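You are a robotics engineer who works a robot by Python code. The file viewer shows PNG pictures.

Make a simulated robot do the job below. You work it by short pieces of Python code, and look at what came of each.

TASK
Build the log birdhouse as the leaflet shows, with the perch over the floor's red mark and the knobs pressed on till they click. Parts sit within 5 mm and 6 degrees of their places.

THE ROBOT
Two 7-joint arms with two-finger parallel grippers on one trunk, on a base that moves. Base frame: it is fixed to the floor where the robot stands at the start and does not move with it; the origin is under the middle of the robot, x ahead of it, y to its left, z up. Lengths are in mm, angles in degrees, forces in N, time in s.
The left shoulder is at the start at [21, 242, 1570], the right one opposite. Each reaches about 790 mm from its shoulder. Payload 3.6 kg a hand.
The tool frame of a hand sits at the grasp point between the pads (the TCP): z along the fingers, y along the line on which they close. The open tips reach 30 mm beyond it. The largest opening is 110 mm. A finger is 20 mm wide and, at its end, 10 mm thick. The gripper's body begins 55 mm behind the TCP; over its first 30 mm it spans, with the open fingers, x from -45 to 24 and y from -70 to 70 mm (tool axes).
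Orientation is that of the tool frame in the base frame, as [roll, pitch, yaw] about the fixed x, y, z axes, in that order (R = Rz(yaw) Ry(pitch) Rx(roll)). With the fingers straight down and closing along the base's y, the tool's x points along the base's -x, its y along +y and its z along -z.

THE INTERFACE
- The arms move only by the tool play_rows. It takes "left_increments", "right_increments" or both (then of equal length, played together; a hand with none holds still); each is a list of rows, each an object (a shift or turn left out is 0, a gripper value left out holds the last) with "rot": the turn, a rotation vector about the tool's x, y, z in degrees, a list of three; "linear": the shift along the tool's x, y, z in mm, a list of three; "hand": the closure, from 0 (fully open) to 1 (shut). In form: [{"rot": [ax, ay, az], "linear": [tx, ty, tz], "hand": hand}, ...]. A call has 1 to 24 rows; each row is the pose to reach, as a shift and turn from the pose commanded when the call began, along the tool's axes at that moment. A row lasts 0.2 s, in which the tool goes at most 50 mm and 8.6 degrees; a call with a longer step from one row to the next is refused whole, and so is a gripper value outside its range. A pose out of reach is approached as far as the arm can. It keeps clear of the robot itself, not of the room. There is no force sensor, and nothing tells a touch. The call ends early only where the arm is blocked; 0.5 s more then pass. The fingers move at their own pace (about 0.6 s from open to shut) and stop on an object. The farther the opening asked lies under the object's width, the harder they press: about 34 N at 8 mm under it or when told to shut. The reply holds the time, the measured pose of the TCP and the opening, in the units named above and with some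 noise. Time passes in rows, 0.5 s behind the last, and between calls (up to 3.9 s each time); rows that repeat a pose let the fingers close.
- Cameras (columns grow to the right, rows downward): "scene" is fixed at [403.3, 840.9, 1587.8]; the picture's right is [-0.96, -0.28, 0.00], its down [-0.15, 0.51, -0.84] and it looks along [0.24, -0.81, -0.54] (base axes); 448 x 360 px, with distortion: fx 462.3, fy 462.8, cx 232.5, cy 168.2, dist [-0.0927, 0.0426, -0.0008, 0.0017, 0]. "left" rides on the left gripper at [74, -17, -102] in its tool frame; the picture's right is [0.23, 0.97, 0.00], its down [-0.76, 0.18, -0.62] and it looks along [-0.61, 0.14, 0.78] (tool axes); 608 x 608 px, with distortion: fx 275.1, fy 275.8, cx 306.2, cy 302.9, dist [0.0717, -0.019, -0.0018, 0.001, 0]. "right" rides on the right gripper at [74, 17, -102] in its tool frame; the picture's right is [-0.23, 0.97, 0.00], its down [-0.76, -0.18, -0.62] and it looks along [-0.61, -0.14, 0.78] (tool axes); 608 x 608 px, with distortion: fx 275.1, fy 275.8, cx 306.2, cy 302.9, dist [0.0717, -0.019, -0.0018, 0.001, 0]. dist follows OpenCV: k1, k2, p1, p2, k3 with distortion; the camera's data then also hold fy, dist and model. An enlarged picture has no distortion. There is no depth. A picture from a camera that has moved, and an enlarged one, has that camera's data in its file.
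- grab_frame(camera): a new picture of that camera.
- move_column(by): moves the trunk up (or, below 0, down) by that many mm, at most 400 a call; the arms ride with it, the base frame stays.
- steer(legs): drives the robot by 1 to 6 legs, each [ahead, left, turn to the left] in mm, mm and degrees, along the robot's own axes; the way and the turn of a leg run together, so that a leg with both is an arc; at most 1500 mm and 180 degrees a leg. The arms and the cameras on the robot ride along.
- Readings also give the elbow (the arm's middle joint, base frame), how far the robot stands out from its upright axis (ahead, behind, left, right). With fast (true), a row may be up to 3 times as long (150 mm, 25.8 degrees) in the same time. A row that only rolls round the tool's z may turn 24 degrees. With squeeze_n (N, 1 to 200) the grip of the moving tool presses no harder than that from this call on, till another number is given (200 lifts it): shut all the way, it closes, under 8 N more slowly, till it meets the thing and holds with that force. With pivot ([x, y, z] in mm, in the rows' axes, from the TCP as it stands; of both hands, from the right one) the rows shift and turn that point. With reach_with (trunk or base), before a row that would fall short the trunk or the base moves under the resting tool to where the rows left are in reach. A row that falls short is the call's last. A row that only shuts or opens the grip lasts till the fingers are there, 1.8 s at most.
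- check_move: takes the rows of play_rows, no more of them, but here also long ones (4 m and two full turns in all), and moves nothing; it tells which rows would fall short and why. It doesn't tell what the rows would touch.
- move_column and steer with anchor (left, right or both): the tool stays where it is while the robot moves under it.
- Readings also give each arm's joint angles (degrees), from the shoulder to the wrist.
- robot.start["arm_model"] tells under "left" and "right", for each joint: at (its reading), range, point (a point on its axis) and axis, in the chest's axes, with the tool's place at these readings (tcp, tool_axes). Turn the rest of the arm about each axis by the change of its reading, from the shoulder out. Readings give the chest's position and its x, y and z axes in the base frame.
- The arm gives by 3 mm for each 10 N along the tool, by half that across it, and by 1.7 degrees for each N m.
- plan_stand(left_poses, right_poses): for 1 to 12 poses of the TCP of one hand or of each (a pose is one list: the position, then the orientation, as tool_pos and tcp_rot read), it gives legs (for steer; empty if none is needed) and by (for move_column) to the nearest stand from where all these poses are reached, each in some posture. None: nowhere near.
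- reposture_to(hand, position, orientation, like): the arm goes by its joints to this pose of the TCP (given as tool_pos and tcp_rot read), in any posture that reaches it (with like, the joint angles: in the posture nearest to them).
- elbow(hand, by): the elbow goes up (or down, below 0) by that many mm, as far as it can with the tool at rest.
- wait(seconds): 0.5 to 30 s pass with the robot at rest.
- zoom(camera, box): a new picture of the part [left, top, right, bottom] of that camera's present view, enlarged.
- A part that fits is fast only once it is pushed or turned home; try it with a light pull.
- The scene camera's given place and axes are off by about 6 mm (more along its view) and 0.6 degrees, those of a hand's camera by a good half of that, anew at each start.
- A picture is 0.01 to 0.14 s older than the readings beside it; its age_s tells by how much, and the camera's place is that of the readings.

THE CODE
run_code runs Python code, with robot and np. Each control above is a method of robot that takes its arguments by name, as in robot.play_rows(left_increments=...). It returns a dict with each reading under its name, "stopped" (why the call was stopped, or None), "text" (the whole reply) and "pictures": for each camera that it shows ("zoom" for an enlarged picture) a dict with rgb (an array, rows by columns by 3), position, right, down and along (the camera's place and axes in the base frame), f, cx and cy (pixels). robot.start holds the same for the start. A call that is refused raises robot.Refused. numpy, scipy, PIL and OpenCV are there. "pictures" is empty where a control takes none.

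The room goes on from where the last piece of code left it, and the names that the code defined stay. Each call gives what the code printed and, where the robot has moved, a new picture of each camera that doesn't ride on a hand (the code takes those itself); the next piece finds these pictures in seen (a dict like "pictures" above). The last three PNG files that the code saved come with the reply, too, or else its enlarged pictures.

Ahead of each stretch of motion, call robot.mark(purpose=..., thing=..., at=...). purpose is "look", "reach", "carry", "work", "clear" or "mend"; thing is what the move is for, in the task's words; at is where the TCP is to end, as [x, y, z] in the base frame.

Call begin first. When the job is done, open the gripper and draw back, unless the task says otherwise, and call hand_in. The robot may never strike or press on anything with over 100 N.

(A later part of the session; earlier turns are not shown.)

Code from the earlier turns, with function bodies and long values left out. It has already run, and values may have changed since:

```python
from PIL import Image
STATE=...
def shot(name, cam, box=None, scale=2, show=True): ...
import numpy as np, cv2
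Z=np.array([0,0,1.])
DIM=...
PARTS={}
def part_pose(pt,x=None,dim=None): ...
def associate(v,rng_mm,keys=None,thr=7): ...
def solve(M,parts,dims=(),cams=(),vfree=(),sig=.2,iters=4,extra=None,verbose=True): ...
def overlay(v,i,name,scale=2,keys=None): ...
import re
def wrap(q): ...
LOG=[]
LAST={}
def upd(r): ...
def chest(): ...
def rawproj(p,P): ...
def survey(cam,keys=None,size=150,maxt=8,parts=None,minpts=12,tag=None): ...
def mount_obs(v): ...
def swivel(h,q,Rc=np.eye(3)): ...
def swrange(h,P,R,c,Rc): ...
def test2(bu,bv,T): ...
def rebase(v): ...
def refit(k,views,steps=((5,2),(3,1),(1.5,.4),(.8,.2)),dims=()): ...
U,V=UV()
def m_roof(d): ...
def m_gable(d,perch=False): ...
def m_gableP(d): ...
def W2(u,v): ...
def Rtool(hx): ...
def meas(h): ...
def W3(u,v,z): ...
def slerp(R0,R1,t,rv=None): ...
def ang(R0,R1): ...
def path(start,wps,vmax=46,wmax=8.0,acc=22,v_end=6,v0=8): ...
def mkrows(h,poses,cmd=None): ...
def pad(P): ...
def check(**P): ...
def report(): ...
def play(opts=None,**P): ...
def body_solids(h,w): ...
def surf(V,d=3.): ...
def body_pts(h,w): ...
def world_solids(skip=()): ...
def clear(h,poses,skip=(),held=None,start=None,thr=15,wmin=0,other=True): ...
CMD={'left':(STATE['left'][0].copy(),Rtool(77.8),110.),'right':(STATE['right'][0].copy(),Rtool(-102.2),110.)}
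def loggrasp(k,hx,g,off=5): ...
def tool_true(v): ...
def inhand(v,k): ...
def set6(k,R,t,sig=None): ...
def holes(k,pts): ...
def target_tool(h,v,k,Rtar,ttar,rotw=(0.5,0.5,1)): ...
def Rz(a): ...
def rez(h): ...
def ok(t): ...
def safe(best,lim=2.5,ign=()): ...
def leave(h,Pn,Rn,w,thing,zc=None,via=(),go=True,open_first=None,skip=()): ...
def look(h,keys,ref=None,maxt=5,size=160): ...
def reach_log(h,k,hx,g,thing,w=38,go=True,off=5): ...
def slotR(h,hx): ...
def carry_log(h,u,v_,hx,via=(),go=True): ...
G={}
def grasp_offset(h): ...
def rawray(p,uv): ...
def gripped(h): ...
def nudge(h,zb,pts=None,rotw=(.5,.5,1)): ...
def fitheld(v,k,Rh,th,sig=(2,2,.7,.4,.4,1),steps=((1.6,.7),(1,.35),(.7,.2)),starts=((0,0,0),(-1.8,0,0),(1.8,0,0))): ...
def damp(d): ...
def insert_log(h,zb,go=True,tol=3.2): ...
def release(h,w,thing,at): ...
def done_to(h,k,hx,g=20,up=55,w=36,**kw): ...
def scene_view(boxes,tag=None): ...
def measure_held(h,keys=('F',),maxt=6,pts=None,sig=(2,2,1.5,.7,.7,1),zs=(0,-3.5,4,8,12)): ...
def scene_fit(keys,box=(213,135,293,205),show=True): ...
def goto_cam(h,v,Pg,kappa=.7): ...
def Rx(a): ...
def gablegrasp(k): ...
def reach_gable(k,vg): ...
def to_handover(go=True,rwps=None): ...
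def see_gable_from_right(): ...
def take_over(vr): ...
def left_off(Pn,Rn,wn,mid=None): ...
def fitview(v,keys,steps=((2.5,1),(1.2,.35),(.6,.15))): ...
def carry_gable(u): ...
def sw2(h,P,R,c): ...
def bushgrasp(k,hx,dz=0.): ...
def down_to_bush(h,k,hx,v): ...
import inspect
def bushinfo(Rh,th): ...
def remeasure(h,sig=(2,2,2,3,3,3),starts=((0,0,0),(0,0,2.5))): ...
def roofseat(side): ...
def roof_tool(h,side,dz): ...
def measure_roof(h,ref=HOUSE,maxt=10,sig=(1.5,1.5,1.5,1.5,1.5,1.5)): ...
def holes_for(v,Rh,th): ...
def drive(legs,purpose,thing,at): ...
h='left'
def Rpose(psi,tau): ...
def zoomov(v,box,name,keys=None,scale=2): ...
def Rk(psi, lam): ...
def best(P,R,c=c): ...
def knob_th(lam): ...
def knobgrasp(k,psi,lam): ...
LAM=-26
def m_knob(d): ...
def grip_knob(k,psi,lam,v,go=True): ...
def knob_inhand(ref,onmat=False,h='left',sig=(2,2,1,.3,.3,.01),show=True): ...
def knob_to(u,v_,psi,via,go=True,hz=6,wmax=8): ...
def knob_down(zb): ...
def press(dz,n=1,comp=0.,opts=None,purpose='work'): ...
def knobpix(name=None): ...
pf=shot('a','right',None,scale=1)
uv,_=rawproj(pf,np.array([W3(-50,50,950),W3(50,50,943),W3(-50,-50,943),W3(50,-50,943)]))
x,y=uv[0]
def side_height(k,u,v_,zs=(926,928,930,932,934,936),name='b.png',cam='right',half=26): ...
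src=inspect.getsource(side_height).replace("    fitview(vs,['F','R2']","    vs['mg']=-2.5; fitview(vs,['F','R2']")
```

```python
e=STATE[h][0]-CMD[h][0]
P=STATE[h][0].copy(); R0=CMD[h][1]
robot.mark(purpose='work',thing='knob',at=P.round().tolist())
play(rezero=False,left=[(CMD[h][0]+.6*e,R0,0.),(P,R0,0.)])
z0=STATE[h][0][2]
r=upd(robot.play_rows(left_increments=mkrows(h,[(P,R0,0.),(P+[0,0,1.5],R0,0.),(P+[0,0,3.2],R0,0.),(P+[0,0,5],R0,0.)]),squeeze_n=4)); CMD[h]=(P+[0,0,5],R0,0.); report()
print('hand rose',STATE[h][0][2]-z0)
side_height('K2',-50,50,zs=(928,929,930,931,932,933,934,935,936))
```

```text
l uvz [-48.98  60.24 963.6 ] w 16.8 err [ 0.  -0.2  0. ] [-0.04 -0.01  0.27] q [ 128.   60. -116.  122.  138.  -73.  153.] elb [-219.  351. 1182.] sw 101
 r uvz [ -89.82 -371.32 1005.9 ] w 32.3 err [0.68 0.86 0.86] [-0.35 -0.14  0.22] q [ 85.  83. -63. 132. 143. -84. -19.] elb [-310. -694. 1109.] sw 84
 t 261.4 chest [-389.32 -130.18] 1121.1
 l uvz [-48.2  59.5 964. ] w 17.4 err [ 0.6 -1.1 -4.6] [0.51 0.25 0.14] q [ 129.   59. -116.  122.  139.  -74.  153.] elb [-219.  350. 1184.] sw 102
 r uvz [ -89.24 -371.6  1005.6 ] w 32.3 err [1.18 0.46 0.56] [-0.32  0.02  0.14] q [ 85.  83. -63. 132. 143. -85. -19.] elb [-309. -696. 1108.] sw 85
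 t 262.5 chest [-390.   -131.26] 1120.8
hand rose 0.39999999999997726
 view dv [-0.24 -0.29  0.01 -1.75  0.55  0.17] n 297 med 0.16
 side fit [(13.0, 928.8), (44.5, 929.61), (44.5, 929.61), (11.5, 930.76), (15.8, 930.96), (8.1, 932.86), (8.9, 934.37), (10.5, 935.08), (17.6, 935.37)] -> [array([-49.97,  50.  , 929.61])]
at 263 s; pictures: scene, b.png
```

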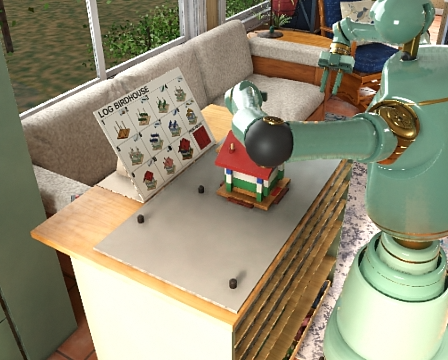

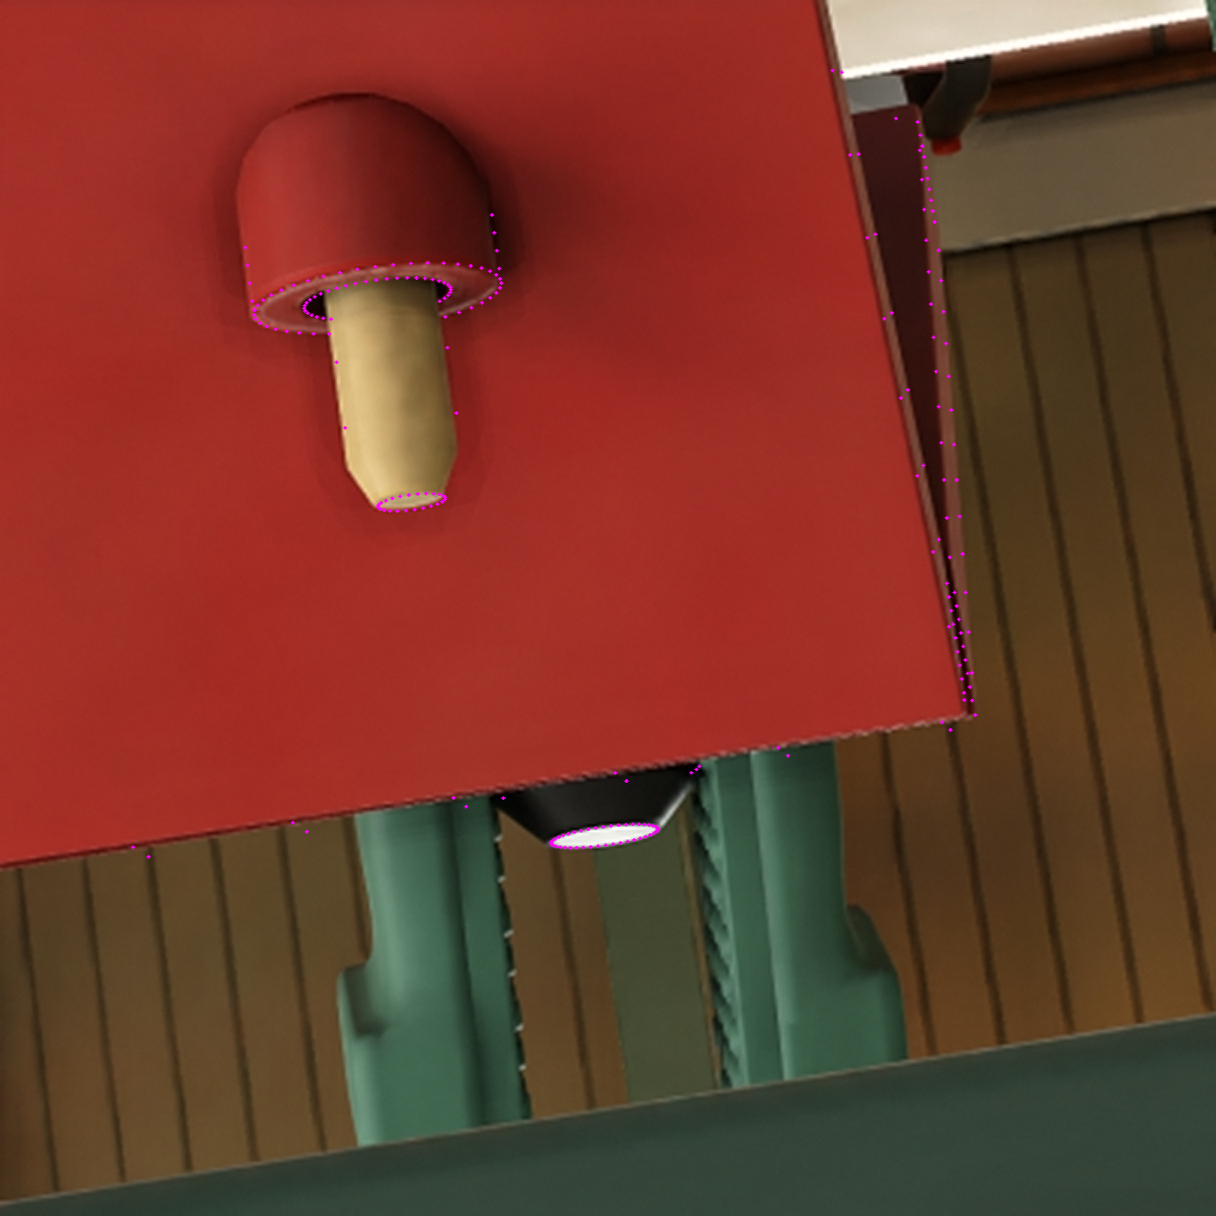

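```python
P,R0,_=CMD[h]; z0=STATE[h][0][2]
robot.mark(purpose='work',thing='knob',at=(P+[0,0,2]).round().tolist())
r=upd(robot.play_rows(left_increments=mkrows(h,[(P+[0,0,1],R0,0.),(P+[0,0,2],R0,0.)]),squeeze_n=2)); CMD[h]=(P+[0,0,2],R0,0.); report()
print('hand rose',STATE[h][0][2]-z0)
side_height('K2',-50,50,zs=(928,929,930,931,932,933,934,935,936,937))
```

```text
l uvz [-47.25  60.74 968.4 ] w 17.9 err [ 1.8 -0.1 -2.2] [0.57 0.42 0.06] q [ 129.   59. -116.  122.  139.  -74.  153.] elb [-221.  350. 1184.] sw 101
 r uvz [ -89.55 -371.57 1005.6 ] w 32.3 err [0.88 0.56 0.56] [-0.32  0.02  0.14] q [ 85.  83. -63. 132. 143. -84. -19.] elb [-309. -693. 1107.] sw 84
 t 263.4 chest [-390.53 -131.18] 1121.0
hand rose 4.399999999999977
 view dv [-0.23 -0.12  0.03 -0.73  0.15  0.94] n 298 med 0.14
 side fit [(11.4, 928.76), (42.8, 929.57), (42.8, 929.57), (11.4, 930.76), (15.6, 930.94), (9.1, 932.27), (8.0, 934.35), (9.6, 935.05), (15.6, 935.41), (13.5, 936.61)] -> [array([-49.92,  49.99, 929.57])]
at 263 s; pictures: scene, b.png
```

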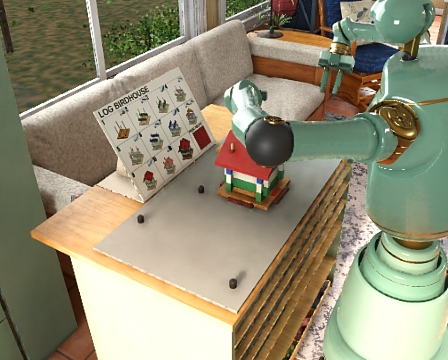

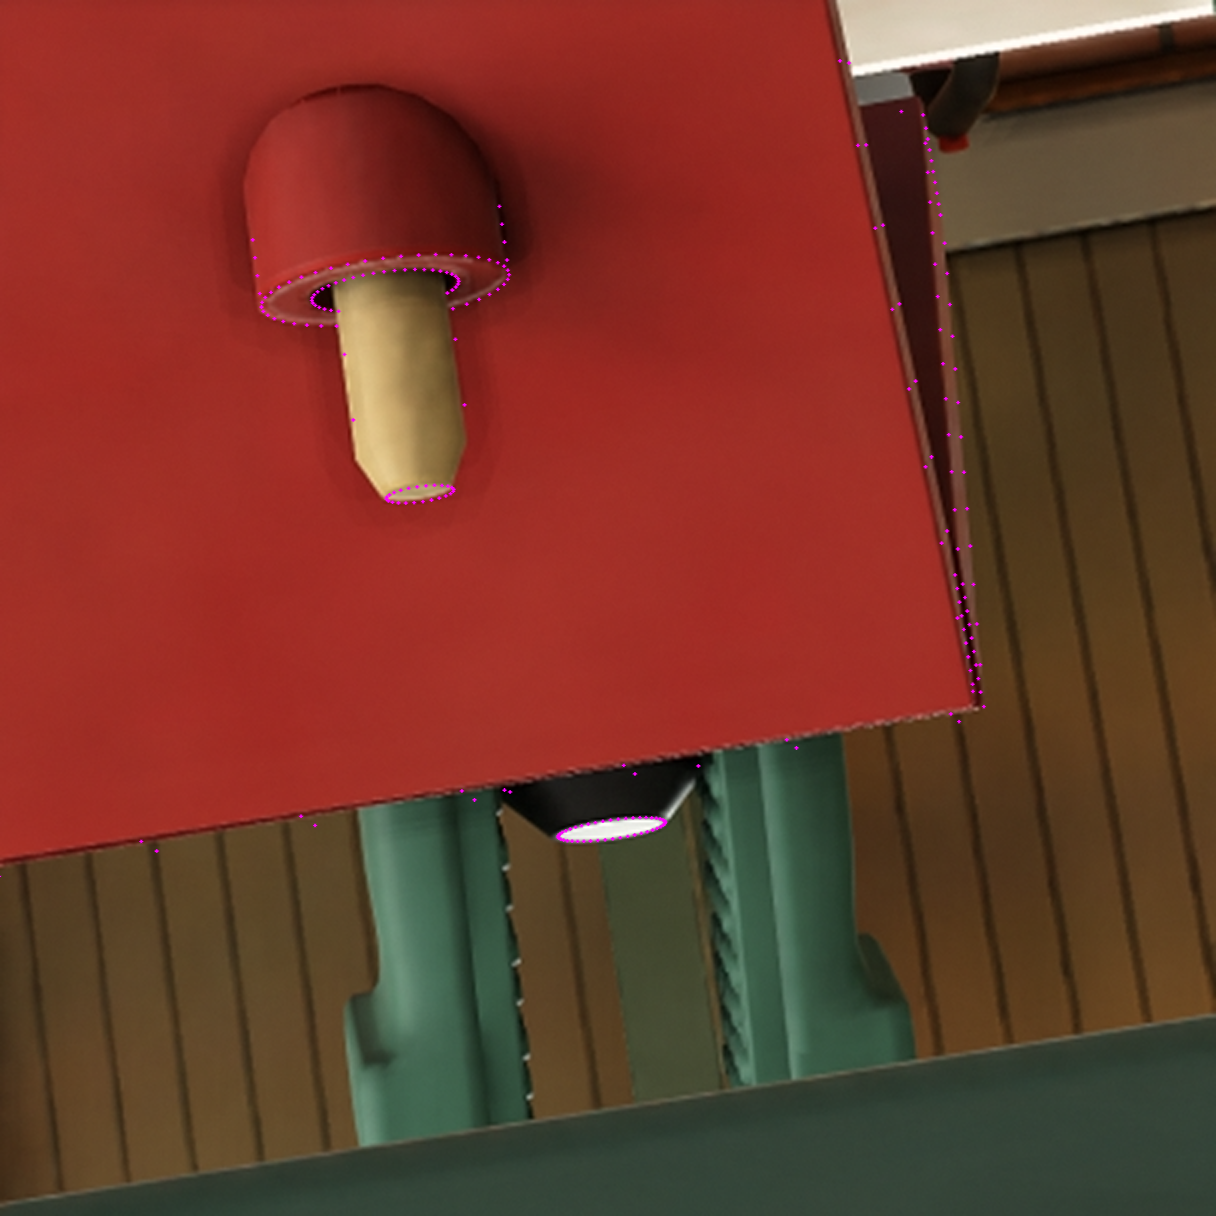

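```python
def next_knob(k,psi,lam,via,go=True,ref=('F','R1'),up=38,opened=False):
    h='left'; g=G[h]; Pg,Rg=knobgrasp(k,psi,lam); Ph=Pg-up*Rg[:,2]
    p0,R0,w0=STATE[h][0].copy(),CMD[h][1],32.
    pl=path((p0,R0,w0),via(p0,R0,Ph,Rg)+[dict(p=Ph,R=Rg,w=34)],v_end=8)
    b=clear(h,pl[1:],start=pl[0],thr=25); t=check(left=pl); print([best(q[0],q[1])[1] for q in pl[::3]+pl[-1:]])
    if not(go and ok(t) and safe(b,4)): return None
    if not opened:
        robot.mark(purpose='clear',thing='knob',at=(p0-30*R0[:,2]).round().tolist())
        play(opts=dict(squeeze_n=200),rezero=False,left=[(p0,R0,32.)])
        if LAST['left_grip_width']<27: print('not open'); return None
    robot.mark(purpose='reach',thing='knob',at=Pg.round().tolist())
    if not play(left=pl): return None
    if ref: v=look(h,[k,*ref],ref=list(ref),maxt=6); x0=PARTS[k]['x'].copy(); refit(k,[v],((2.5,1),(1.5,.5),(.8,.2))); print(PARTS[k]['x']-x0)
    else:
        v=rebase(survey(h,keys=[k],maxt=1,size=90)); x0=PARTS[k]['x'].copy(); refit(k,[v],((4,2),(2.5,1),(1.5,.5),(.8,.2))); print(PARTS[k]['x']-x0)
    shot('a',h,None,scale=1)
    uv,_=rawproj(v['full'],part_pose(PARTS[k])[1][None]+[0,0,10]); x,y=uv[0]; zoomov(v,[x-35,y-35,x+35,y+35],'b.png',scale=1); return v
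v=next_knob('K3',270,LAM,lambda p0,R0,Ph,Rg:[dict(p=p0-R0[:,2]*40+5*V,r=25),dict(p=W3(100,135,965),R=Rg,w=34,r=60)])
```

```text
clear left {('hand', 'K2'): (14.3, 1), ('hand', 'F'): (17.4, 1), ('hand', 'R1'): (16.8, 7)}
check 9 rows: every row is in reach
[(21, 105, 148), (20, 95, 148), (30, 86, 142), (34, 83, 137)]
 l uvz [-45.62  59.88 965.8 ] w 31.9 err [ 1.4 -1.2 -2.6] [0.53 0.05 0.03] q [ 129.   59. -116.  122.  139.  -74.  153.] elb [-219.  349. 1187.] sw 101
 r uvz [ -90.51 -370.97 1004.6 ] w 32.3 err [ 0.08  1.36 -0.44] [-0.32  0.02  0.14] q [ 85.  83. -63. 132. 143. -84. -19.] elb [-309. -693. 1107.] sw 85
 t 264.0 chest [-390.21 -131.21] 1121.0
 l uvz [132.46 127.1  842.9 ] w 33.4 err [ 0.33  2.37 -3.63] [ 0.19 -0.04  0.12] q [ 102.   42. -109.   70.  142.  -74.  126.] elb [-136.  284. 1109.] sw 105
 r uvz [ -90.85 -370.84 1004.7 ] w 32.3 err [-0.22  1.56 -0.34] [-0.33 -0.06  0.08] q [ 85.  83. -63. 132. 142. -84. -20.] elb [-309. -693. 1113.] sw 85
 t 266.2 chest [-391.78 -130.65] 1124.4
 view dv [ 0.16 -0.01 -0.19  0.92  0.38  0.95] n 54 med 0.19
n 138 med 0.132 in.3 0.73
K3 [ 814.39 -228.3     0.05] [0.08 0.09 7.07]
[0.38 0.2  0.01]
at 266 s; pictures: scene, a.png, b.png
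```

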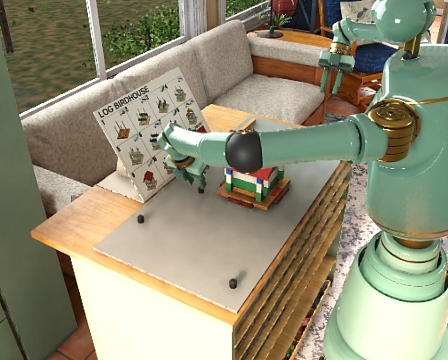

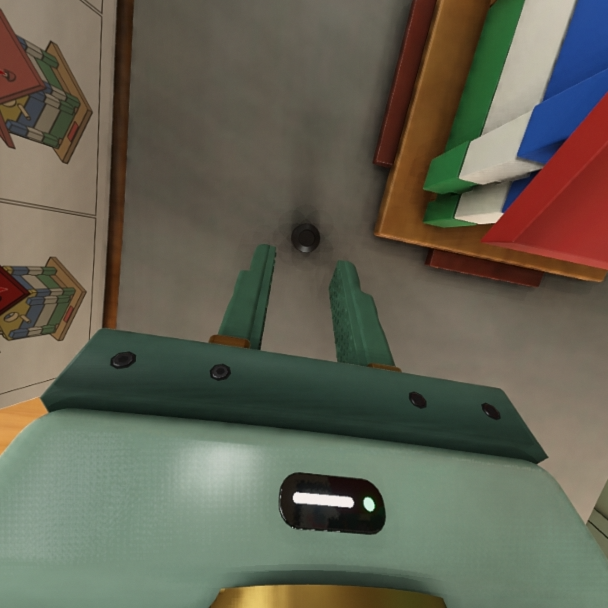

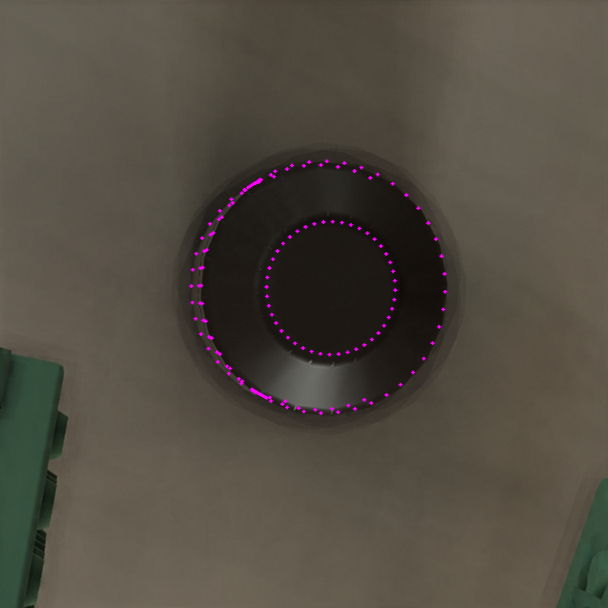

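```python
v=grip_knob('K3',270,LAM,v)
```

```text
clear left {('hand', 'K3'): (5.5, 4), ('hand', 'table'): (5.3, 4)}
check 4 rows: every row is in reach
 l uvz [132.52 106.7  811.5 ] w 17.2 err [ 0.33  0.09 -1.13] [0.08 0.1  0.11] q [  98.   40. -108.   68.  140.  -70.  125.] elb [-133.  272. 1089.] sw 105
 r uvz [ -90.73 -370.91 1004.8 ] w 32.3 err [-0.12  1.46 -0.24] [-0.32  0.02  0.14] q [ 85.  83. -63. 132. 143. -84. -20.] elb [-309. -693. 1113.] sw 85
 t 268.7 chest [-391.64 -130.82] 1124.3
 view dv [ 0.02 -0.    0.04 -0.13  1.26  1.1 ] n 34 med 0.03
 in hand [-7.2   0.4  37.26] [-0.01  0.01 -0.01] score 67/101
 knob bottom [array([131.66,  97.88, 776.01])] w 17.2
at 269 s; pictures: scene, b.png
```

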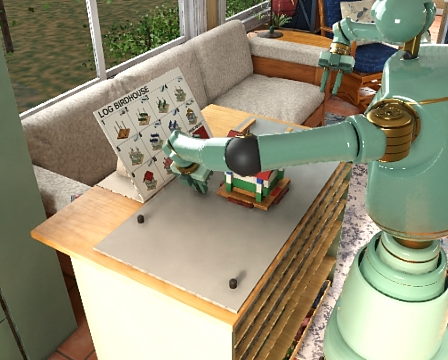

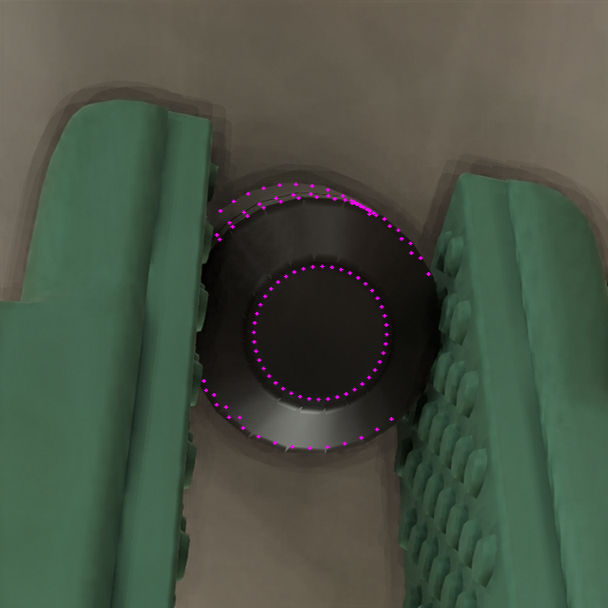

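```python
v=knob_to(50,50,268,lambda p0,R0,Pt,Rt:[dict(p=p0+[0,0,175]+5*V,R=slerp(R0,Rt,.7),r=60)],hz=7)
```

```text
clear left {('held', 'table'): (15.2, 1), ('held', 'F'): (8.7, 10), ('hand', 'F'): (14.0, 10), ('held', 'R1'): (16.9, 10)}
check 11 rows: every row is in reach
[(35, 88, 134), (28, 85, 144), (19, 94, 153), (19, 102, 152), (20, 102, 152)]
 l uvz [ 51.49  56.1  986.8 ] w 17.2 err [-0.12 -2.91  0.42] [0.02 0.09 0.58] q [ 123.   49. -109.  100.  143.  -79.  153.] elb [-171.  309. 1185.] sw 101
 r uvz [ -90.71 -371.01 1004.7 ] w 32.3 err [-0.12  1.36 -0.34] [-0.32  0.02  0.14] q [ 85.  83. -63. 132. 143. -84. -19.] elb [-311. -696. 1110.] sw 85
 t 271.8 chest [-390.68 -130.08] 1123.2
 view dv [-0.07 -0.02 -0.03  0.31  2.13  0.13] n 357 med 0.09
 in hand [-6.43  0.4  36.72] [-0.03  0.04 -0.01] score 59/97
 knob bottom [array([ 50.7 ,  47.75, 951.08])] w 17.2
at 272 s; pictures: scene, b.png
```

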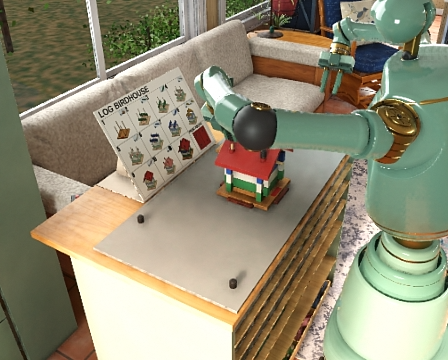

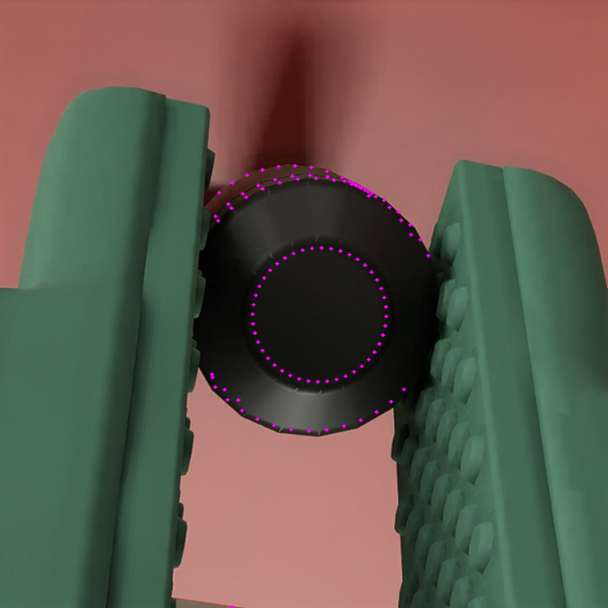

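```python
v=knob_down(931.)
shot('s','scene',[225,128,275,168],scale=2);
```

```text
corr [ -0.16   2.43 -20.11] tilt [-0.16  0.03  0.  ] gap 8.039889911589285
 l uvz [ 51.66  59.83 966.2 ] w 17.2 err [ 1.07 -0.74 -0.28] [0.17 0.15 0.53] q [ 120.   49. -110.  100.  141.  -76.  152.] elb [-173.  313. 1179.] sw 102
 r uvz [ -90.85 -370.84 1004.8 ] w 32.3 err [-0.22  1.56 -0.24] [-0.32  0.02  0.14] q [ 85.  83. -63. 132. 143. -84. -19.] elb [-311. -696. 1110.] sw 85
 t 273.3 chest [-390.82 -129.91] 1123.2
 view dv [-0.02 -0.01 -0.02 -0.77  0.4   0.41] n 352 med 0.07
 in hand [-6.07  0.35 36.04] [-0.02  0.07 -0.01] score 63/100
 knob bottom [array([ 50.15,  49.7 , 931.55])] w 17.2
at 273 s; pictures: scene, b.png, s.png
```

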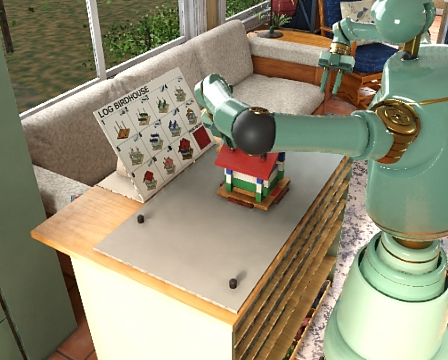

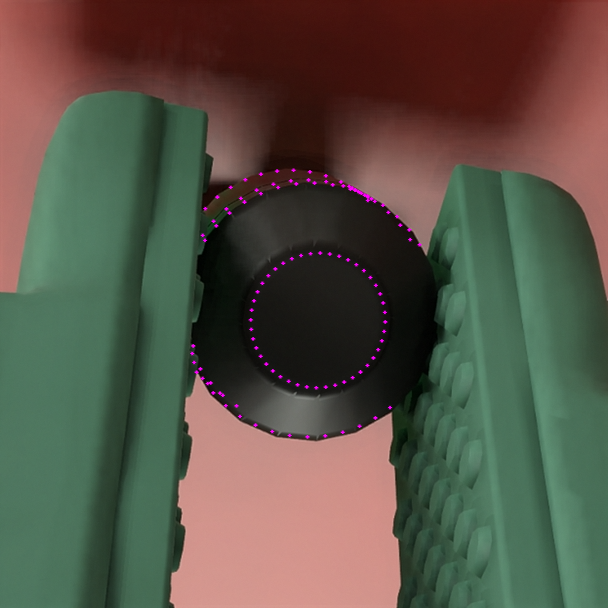

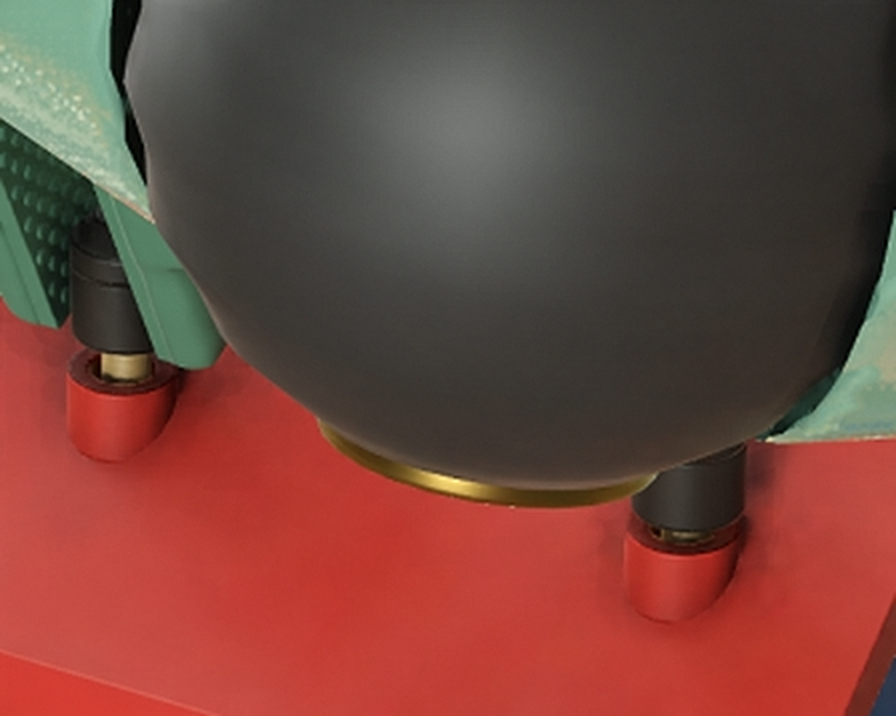

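```python
def scene_knobs(items,box=(225,128,275,168),name='s.png',zs=np.arange(927,940,1.)):
    vs=scene_view([list(box)]); vs['occ']=[]
    fitview(vs,['R1'],steps=((2.5,1),(1.2,.35),(.7,.2))); out=[]
    for k,u,v_ in items:
        res=[]
        for z in zs:
            set6(k,Rz(0),W3(u,v_,z),(.3,.3,3,.01,.01,.01)); M=[]
            for rng,sg in ((1.,.5),(.7,.25)):
                M=associate(vs,rng,[k],thr=5)
                if M: solve(M,[k],sig=sg,verbose=False)
            res.append((round(float(sum(np.exp(-(m['r']/.25)**2).sum() for m in M)),1),round(float(PARTS[k]['x'][2]),2),dict(PARTS[k])))
        b=max(res,key=lambda r:r[0]); PARTS[k]=b[2]; print(k,sorted([r[:2] for r in res])[::-1][:5]); out.append(b[1])
    overlay(vs,0,name,scale=3); return out
scene_knobs([('K2',-50,50),('K3',50,50)])
```

```text
view dv [-0.02 -0.02  0.01 -0.36  0.45  0.45] n 106 med 0.15
K2 [(25.6, 931.02), (17.0, 929.0), (15.7, 931.62), (14.1, 932.12), (12.9, 927.62)]
K3 [(40.4, 935.77), (37.2, 935.06), (31.7, 934.64), (31.6, 930.92), (30.4, 931.88)]
at 273 s; pictures: s.png
```

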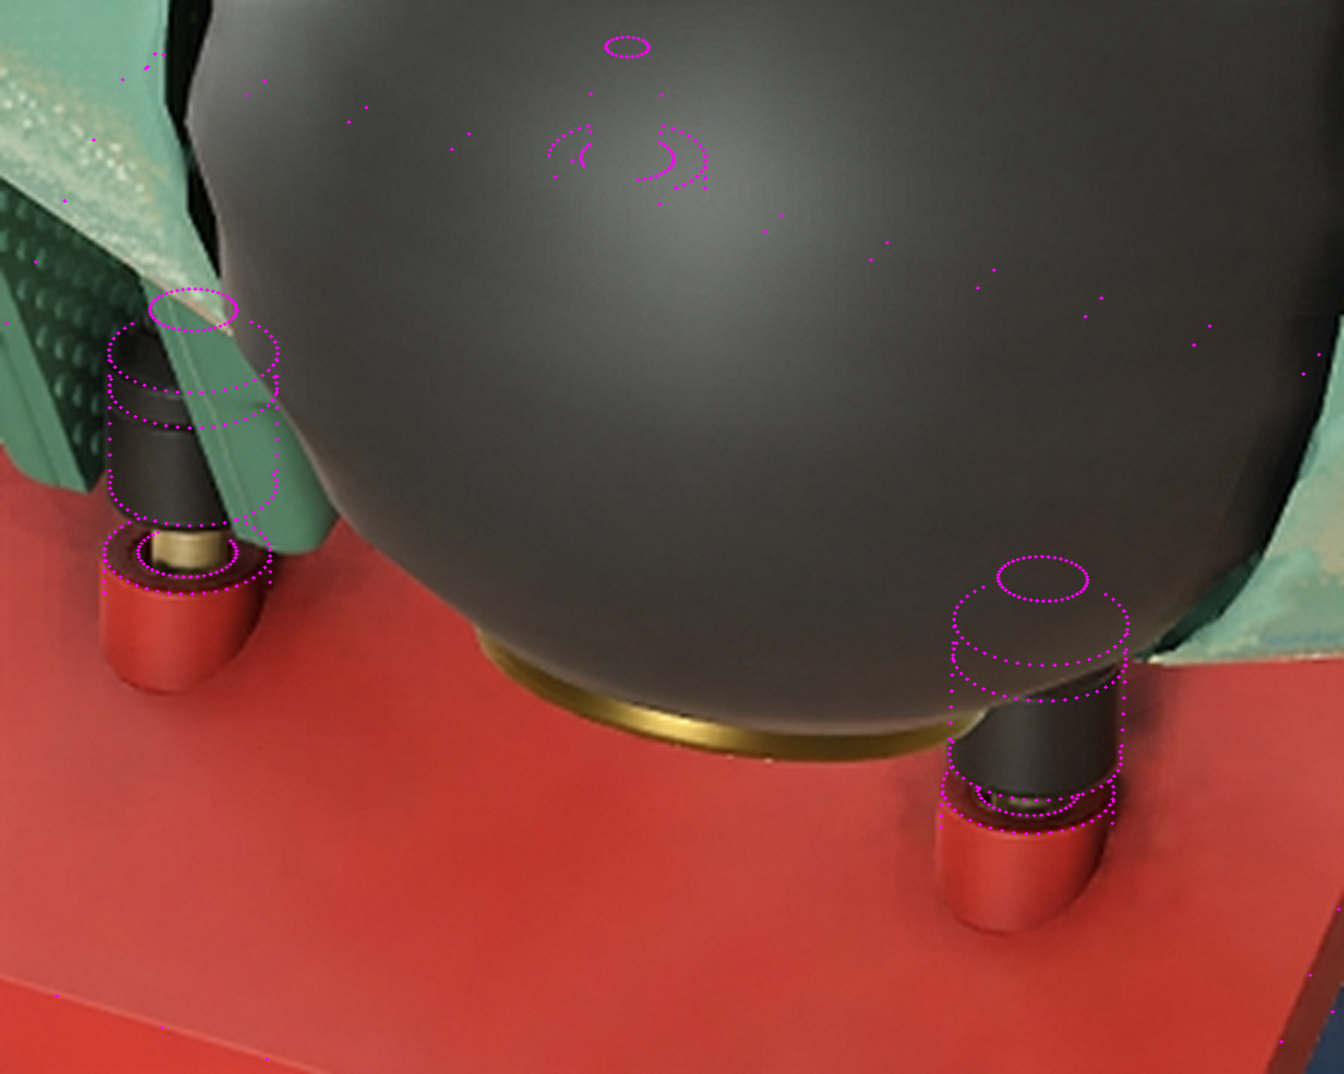

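```python
for r in LOG[-14:]:
    odd=[l for l in r['text'].split('\n') if not re.match(r'(time|left_|right_|trunk travel|robot x|stands out|chest |(left|right) joints allow)',l)]
    print(r['time'],r['left_grip_width'],r['left_tool_pos'],odd,[k_ for k_ in r if 'squeeze' in k_])
print(LOG[-1]['text'])
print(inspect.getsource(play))
```

```text
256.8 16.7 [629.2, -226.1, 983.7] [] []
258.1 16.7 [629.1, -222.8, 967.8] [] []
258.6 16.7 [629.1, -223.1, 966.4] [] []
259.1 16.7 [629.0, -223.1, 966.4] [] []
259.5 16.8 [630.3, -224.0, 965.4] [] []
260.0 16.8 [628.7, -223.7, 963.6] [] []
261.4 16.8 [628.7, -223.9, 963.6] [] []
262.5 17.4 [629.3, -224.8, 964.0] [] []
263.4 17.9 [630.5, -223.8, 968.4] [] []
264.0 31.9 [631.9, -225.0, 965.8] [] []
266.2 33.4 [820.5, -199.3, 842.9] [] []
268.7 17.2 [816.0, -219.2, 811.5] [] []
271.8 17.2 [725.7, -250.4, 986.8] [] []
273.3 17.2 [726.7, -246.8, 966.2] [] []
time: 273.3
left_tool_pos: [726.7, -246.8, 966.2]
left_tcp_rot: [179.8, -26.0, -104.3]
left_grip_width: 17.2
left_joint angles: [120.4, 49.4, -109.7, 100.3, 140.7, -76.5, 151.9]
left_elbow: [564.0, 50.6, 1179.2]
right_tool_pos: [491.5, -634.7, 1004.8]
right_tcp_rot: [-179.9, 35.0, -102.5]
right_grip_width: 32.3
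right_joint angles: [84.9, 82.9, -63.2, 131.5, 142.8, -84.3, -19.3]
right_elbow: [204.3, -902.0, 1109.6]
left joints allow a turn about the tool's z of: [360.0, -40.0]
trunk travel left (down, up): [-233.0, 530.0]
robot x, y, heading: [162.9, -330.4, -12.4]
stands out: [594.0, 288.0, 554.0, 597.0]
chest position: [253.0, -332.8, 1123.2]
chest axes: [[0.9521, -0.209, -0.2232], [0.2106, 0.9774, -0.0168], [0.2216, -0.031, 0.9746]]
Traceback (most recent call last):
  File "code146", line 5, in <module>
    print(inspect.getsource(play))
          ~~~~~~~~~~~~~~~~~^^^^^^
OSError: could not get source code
at 273 s; pictures: none, as the robot has not moved
```

```python
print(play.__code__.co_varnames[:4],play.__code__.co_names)
P,R0,_=CMD[h]
robot.mark(purpose='work',thing='knob',at=(P-[0,0,5]).round().tolist())
r=upd(robot.play_rows(left_increments=mkrows(h,[(P,R0,0.),(P,R0,0.)]),squeeze_n=40)); report()
print([l for l in r['text'].split('\n') if 'squee' in l])
```

```text
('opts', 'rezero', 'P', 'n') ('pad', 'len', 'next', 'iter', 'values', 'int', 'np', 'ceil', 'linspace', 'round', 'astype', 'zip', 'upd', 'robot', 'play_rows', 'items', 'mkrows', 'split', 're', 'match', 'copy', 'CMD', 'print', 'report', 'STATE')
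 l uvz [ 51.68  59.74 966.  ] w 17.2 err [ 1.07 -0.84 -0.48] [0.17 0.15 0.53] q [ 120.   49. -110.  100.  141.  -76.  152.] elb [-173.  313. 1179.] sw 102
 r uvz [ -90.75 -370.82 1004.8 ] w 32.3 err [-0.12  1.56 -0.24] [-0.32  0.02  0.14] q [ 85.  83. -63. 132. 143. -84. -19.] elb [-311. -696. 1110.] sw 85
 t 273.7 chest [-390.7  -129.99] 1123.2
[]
at 274 s; pictures: scene
```

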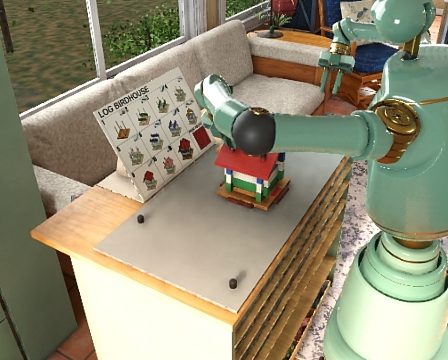

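```python
r=press(6,n=3,comp=.1)
scene_knobs([('K3',50,50)])
```

```text
cmd z 960.5 read z 962.9 err [ 0.4 -0.6  2.4] w 17.2 None [-0.09 -0.06  0.57]
 view dv [-0.02 -0.02 -0.02 -0.01  0.11  0.14] n 114 med 0.12
K3 [(44.6, 932.45), (43.0, 931.98), (42.0, 931.27), (34.7, 937.81), (33.9, 936.82)]
at 275 s; pictures: scene, s.png
```

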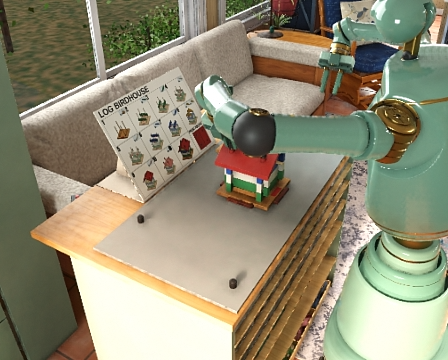

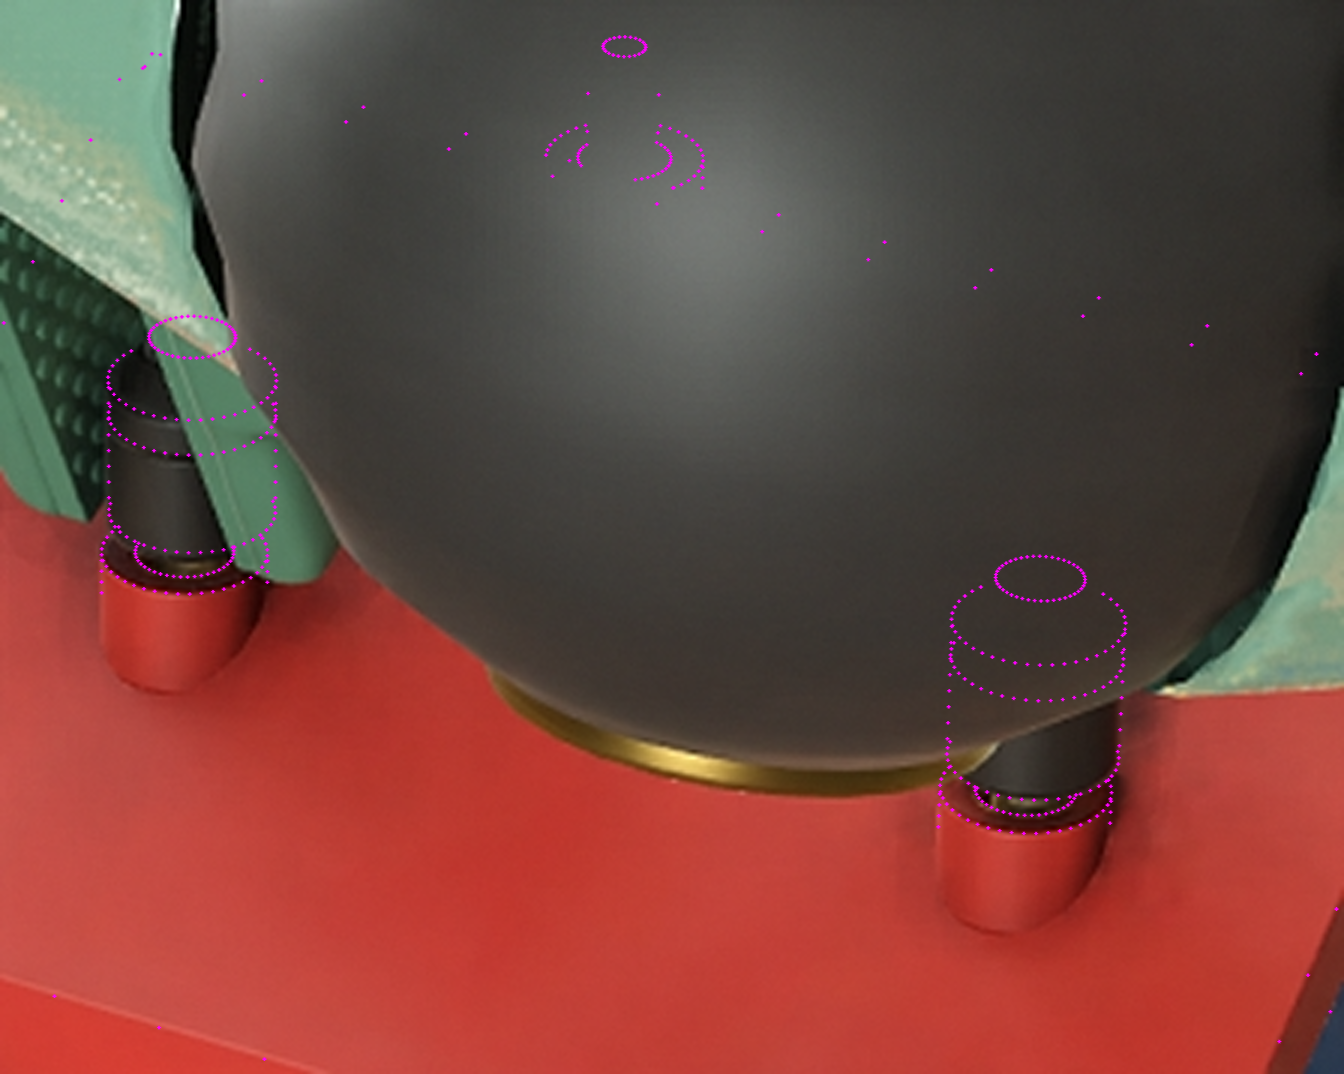

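```python
def gap_img(box=(228,138,240,152)):
    p=shot('zz','scene',[box[0],box[1],box[0]+25,box[1]+20],show=False); return np.asarray(p['rgb']).astype(np.uint8)
ims=[gap_img()]
r=press(3.5,n=2,comp=.15); ims.append(gap_img())
def relieve_and_pull(sq=3,up=7):
    h='left'; e=STATE[h][0]-CMD[h][0]; P=STATE[h][0].copy(); R0=CMD[h][1]
    robot.mark(purpose='work',thing='knob',at=(P+[0,0,up]).round().tolist())
    play(rezero=False,left=[(CMD[h][0]+.6*e,R0,0.),(P,R0,0.)]); z0=STATE[h][0][2]
    r=upd(robot.play_rows(left_increments=mkrows(h,[(P+[0,0,up*a],R0,0.) for a in (0.05,.3,.65,1)]),squeeze_n=sq)); CMD[h]=(P+[0,0,up],R0,0.); report()
    print('hand rose',STATE[h][0][2]-z0)
relieve_and_pull(); ims.append(gap_img())
Image.fromarray(np.concatenate(ims,1)).save('s.png')
```

```text
cmd z 957.0 read z 962.9 err [ 0.6 -0.1  5.9] w 17.2 None [-0.09 -0.06  0.57]
 l uvz [ 51.33  59.04 962.9 ] w 17.2 err [ 0.3 -0.3  0. ] [0.27 0.12 0.53] q [ 120.   49. -110.  100.  140.  -76.  152.] elb [-172.  314. 1175.] sw 101
 r uvz [ -91.14 -370.9  1005.8 ] w 32.3 err [-0.52  1.56  0.76] [-0.35 -0.14  0.12] q [ 85.  83. -63. 132. 143. -84. -19.] elb [-311. -696. 1110.] sw 85
 t 275.9 chest [-390.5  -129.53] 1122.8
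 l uvz [ 51.26  58.   968.2 ] w 17.5 err [ 0.  -1.3 -1.7] [0.1  0.26 0.09] q [ 120.   49. -109.  100.  141.  -77.  152.] elb [-170.  315. 1176.] sw 101
 r uvz [ -90.76 -371.23 1005.9 ] w 32.3 err [-0.22  1.16  0.86] [-0.35 -0.14  0.12] q [ 85.  83. -63. 132. 143. -84. -19.] elb [-311. -696. 1110.] sw 85
 t 277.3 chest [-390.02 -129.83] 1123.0
hand rose 5.300000000000068
at 277 s; pictures: scene, s.png
```

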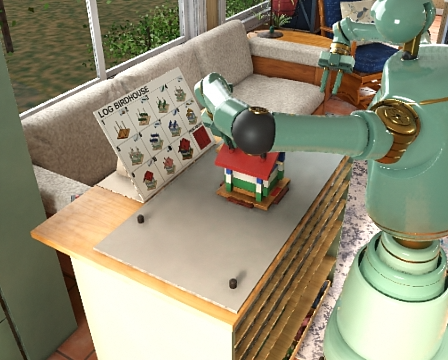

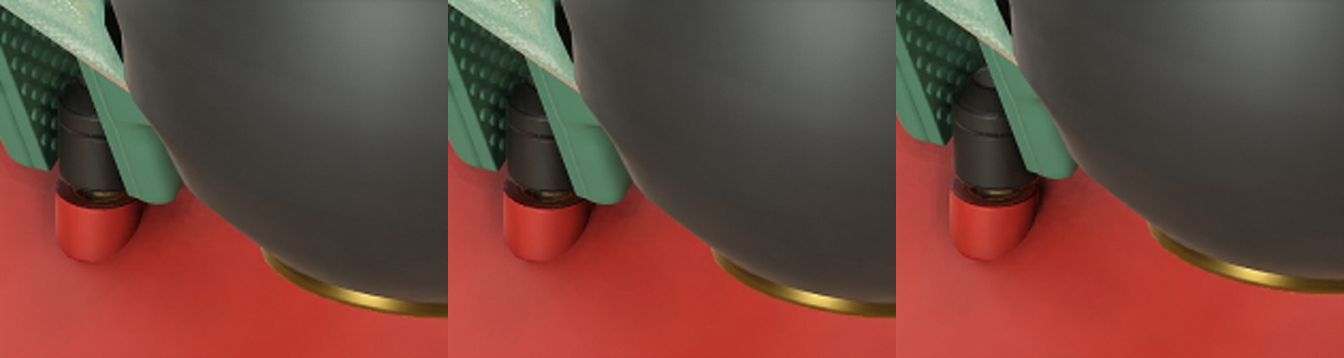

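```python
set6('K2',Rz(0),W3(-50,50,931.05)); set6('K3',Rz(0),W3(50,50,931.05))
def knob_th(lam):
    if lam==0: return np.array([2.,0,37.5])
    a=np.radians(-lam); return np.array([4*np.sign(lam),0,33.])-5*np.array([np.sin(a),0,-np.cos(a)])
c,Rc=chest()
for lam in (12,16,20):
    print(lam,[(psi,best(*knobgrasp('K4',psi,lam))) for psi in (170,185,200,215)])
    print('   K1',[(psi,best(*knobgrasp('K1',psi,lam))) for psi in (90,110,130)])
    print('   place',[(u,psi,best(W3(u,-50,940)-Rk(psi,lam)@knob_th(lam),Rk(psi,lam))) for u in (50,-50) for psi in (90,100)])
print([(psi,best(*knobgrasp('K1',psi,0))) for psi in (90,110,130)])
```

```text
12 [(170, (581, (40, 105, 11))), (185, (577, (43, 104, 30))), (200, (575, (44, 103, 49))), (215, (577, (43, 102, 66)))]
   K1 [(90, (411, (39, 107, -68))), (110, (401, (36, 108, -50))), (130, (388, (33, 108, -29)))]
   place [(50, 90, (442, (35, 81, 12))), (50, 100, (435, (37, 86, 20))), (-50, 90, (347, (23, 110, 11))), (-50, 100, (341, (22, 109, 23)))]
16 [(170, (569, (48, 99, 13))), (185, (563, (51, 98, 34))), (200, (561, (52, 96, 54))), (215, (564, (51, 96, 72)))]
   K1 [(90, (424, (38, 104, -71))), (110, (410, (39, 110, -56))), (130, (393, (34, 110, -36)))]
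   place [(50, 90, (438, (36, 82, 8))), (50, 100, (428, (39, 82, 19))), (-50, 90, (342, (22, 110, 7))), (-50, 100, (333, (20, 110, 20)))]
20 [(170, (557, (54, 94, 15))), (185, (550, (58, 92, 38))), (200, (548, (59, 90, 58))), (215, (551, (57, 89, 77)))]
   K1 [(90, (437, (32, 106, -76))), (110, (420, (37, 107, -60))), (130, (400, (36, 107, -41)))]
   place [(50, 90, (434, (37, 77, 6))), (50, 100, (422, (41, 77, 18))), (-50, 90, (337, (21, 110, 2))), (-50, 100, (325, (18, 110, 16)))]
[(90, (376, (30, 108, -53))), (110, (377, (30, 108, -33))), (130, (377, (30, 108, -13)))]
at 277 s; pictures: none, as the robot has not moved
```

```python
v=next_knob('K4',185,15,lambda p0,R0,Ph,Rg:[dict(p=p0-R0[:,2]*40+5*V,r=25),dict(p=W3(150,240,955),R=slerp(R0,Rg,.65),w=34,r=90)],ref=None)
```

```text
clear left {('hand', 'K3'): (14.8, 1), ('hand', 'F'): (17.5, 1)}
check 14 rows: every row is in reach
[(20, 102, 150), (25, 76, 146), (34, 70, 119), (50, 74, 81), (59, 85, 45), (57, 90, 40)]
 l uvz [ 53.02  57.48 968.1 ] w 32.9 err [ 1.6 -0.9 -0.1] [0.08 0.17 0.23] q [ 120.   49. -109.  100.  141.  -77.  152.] elb [-169.  314. 1177.] sw 101
 r uvz [ -90.74 -371.33 1005.7 ] w 32.3 err [-0.22  1.06  0.66] [-0.35 -0.14  0.12] q [ 85.  83. -63. 132. 143. -84. -19.] elb [-311. -696. 1110.] sw 85
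 t 278.1 chest [-390.5  -130.86] 1123.6
 l uvz [189.39 300.22 851.1 ] w 33.7 err [ 1.04 -0.78  0.52] [0.03 0.2  0.22] q [ 99.  47. -99.  58. 110. -76.  39.] elb [-157.  304. 1098.] sw 98
 r uvz [ -90.79 -371.54 1005.7 ] w 32.3 err [-0.32  0.86  0.66] [-0.35 -0.14  0.12] q [ 85.  83. -63. 132. 143. -84. -19.] elb [-310. -697. 1108.] sw 85
 t 281.5 chest [-390.72 -131.22] 1122.3
n 148 med 0.095 in.3 0.91
K4 [928.08 -46.29  -0.07] [0.1  0.07 7.07]
[ 0.05 -1.77 -0.  ]
at 281 s; pictures: scene, a.png, b.png
```

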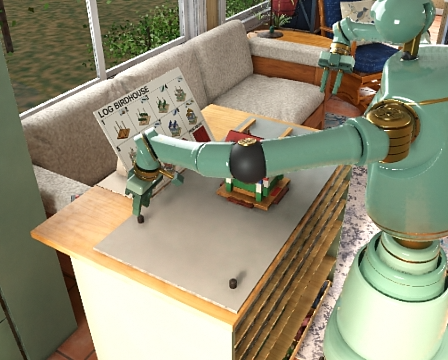

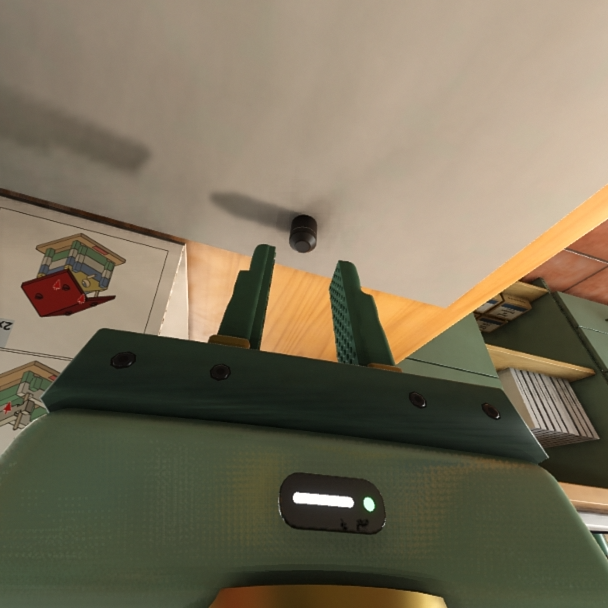

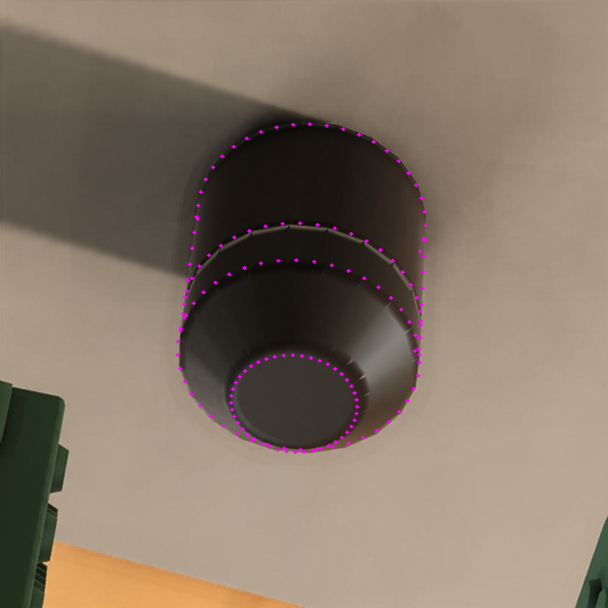

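```python
DV0=np.array([0,0,0,.4,.8,1.0])
def grip_far(k,psi,lam,v):
    h='left'; v['dv']=DV0.copy(); refit(k,[v],((2,.8),(1,.3),(.7,.2)))
    Pg,Rg=knobgrasp(k,psi,lam); R,t=tool_true(v)
    Pc=goto_cam(h,v,Pg,kappa=.5); Rcmd=Rg@R.T@CMD[h][1]
    pl=path(CMD[h],[dict(p=Pc-12*Rg[:,2],R=Rcmd,w=30,r=5),dict(p=Pc,v=8)],v_end=3)
    b=clear(h,pl,thr=12); t=check(left=pl)
    if not(ok(t) and safe(b,3)): return None
    robot.mark(purpose='reach',thing='knob',at=Pg.round().tolist()); play(opts=dict(squeeze_n=40),rezero=False,left=pl+[(Pc,Rcmd,0.)])
    g=G[h]=dict(k=k,thing='knob',Rh=Rg.T@Rz(0),th=knob_th(lam),lam=lam)
    p,R=meas(h); set6(k,R@g['Rh'],p+R@g['th']); PARTS[k]['held']=True
    v=rebase(survey(h,keys=[k],maxt=1,size=80)); v['dv']=DV0.copy(); v['mg']=.3
    Rt,t=tool_true(v); th=g['th']+Rt.T@Z*(DIM['Z0']-(t+Rt@g['th'])[2]); g['Rh']=Rt.T@Rz(0)
    Rh,th=fitheld(v,k,g['Rh'],th,sig=(2,2,.3,.3,.3,.01),steps=((1.6,.7),(1,.35),(.6,.15))); PARTS[k]['held']=True
    g.update(Rh2=Rh,th2=th,view=v,th0=th.copy(),Rh0=Rh.copy(),pix=knobpix()); print(' knob bottom',holes(k,[np.zeros(3)]),'w',LAST[h+'_grip_width'])
    overlay(v,0,'b.png',scale=1); return v
v=grip_far('K4',185,15,v)
```

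```text
n 148 med 0.084 in.3 0.93
K4 [929.27 -45.48  -0.02] [0.09 0.08 7.07]
clear left {('hand', 'K4'): (5.6, 4), ('hand', 'table'): (5.2, 4)}
check 4 rows: every row is in reach
 l uvz [199.1  300.39 813.9 ] w 16.4 err [0.32 0.07 1.2 ] [ 0.26  0.47 -0.11] q [ 94.  43. -97.  51. 109. -72.  34.] elb [-141.  287. 1074.] sw 99
 r uvz [ -90.74 -371.33 1005.7 ] w 32.3 err [-0.22  1.06  0.66] [-0.35 -0.14  0.12] q [ 85.  83. -63. 132. 143. -84. -19.] elb [-310. -697. 1108.] sw 85
 t 283.7 chest [-390.67 -131.01] 1122.3
 in hand [ 3.47  0.36 39.24] [ 0.05  0.04 -0.01] score 65/95
 knob bottom [array([205.85, 302.29, 776.07])] w 16.4
at 284 s; pictures: scene, b.png
```

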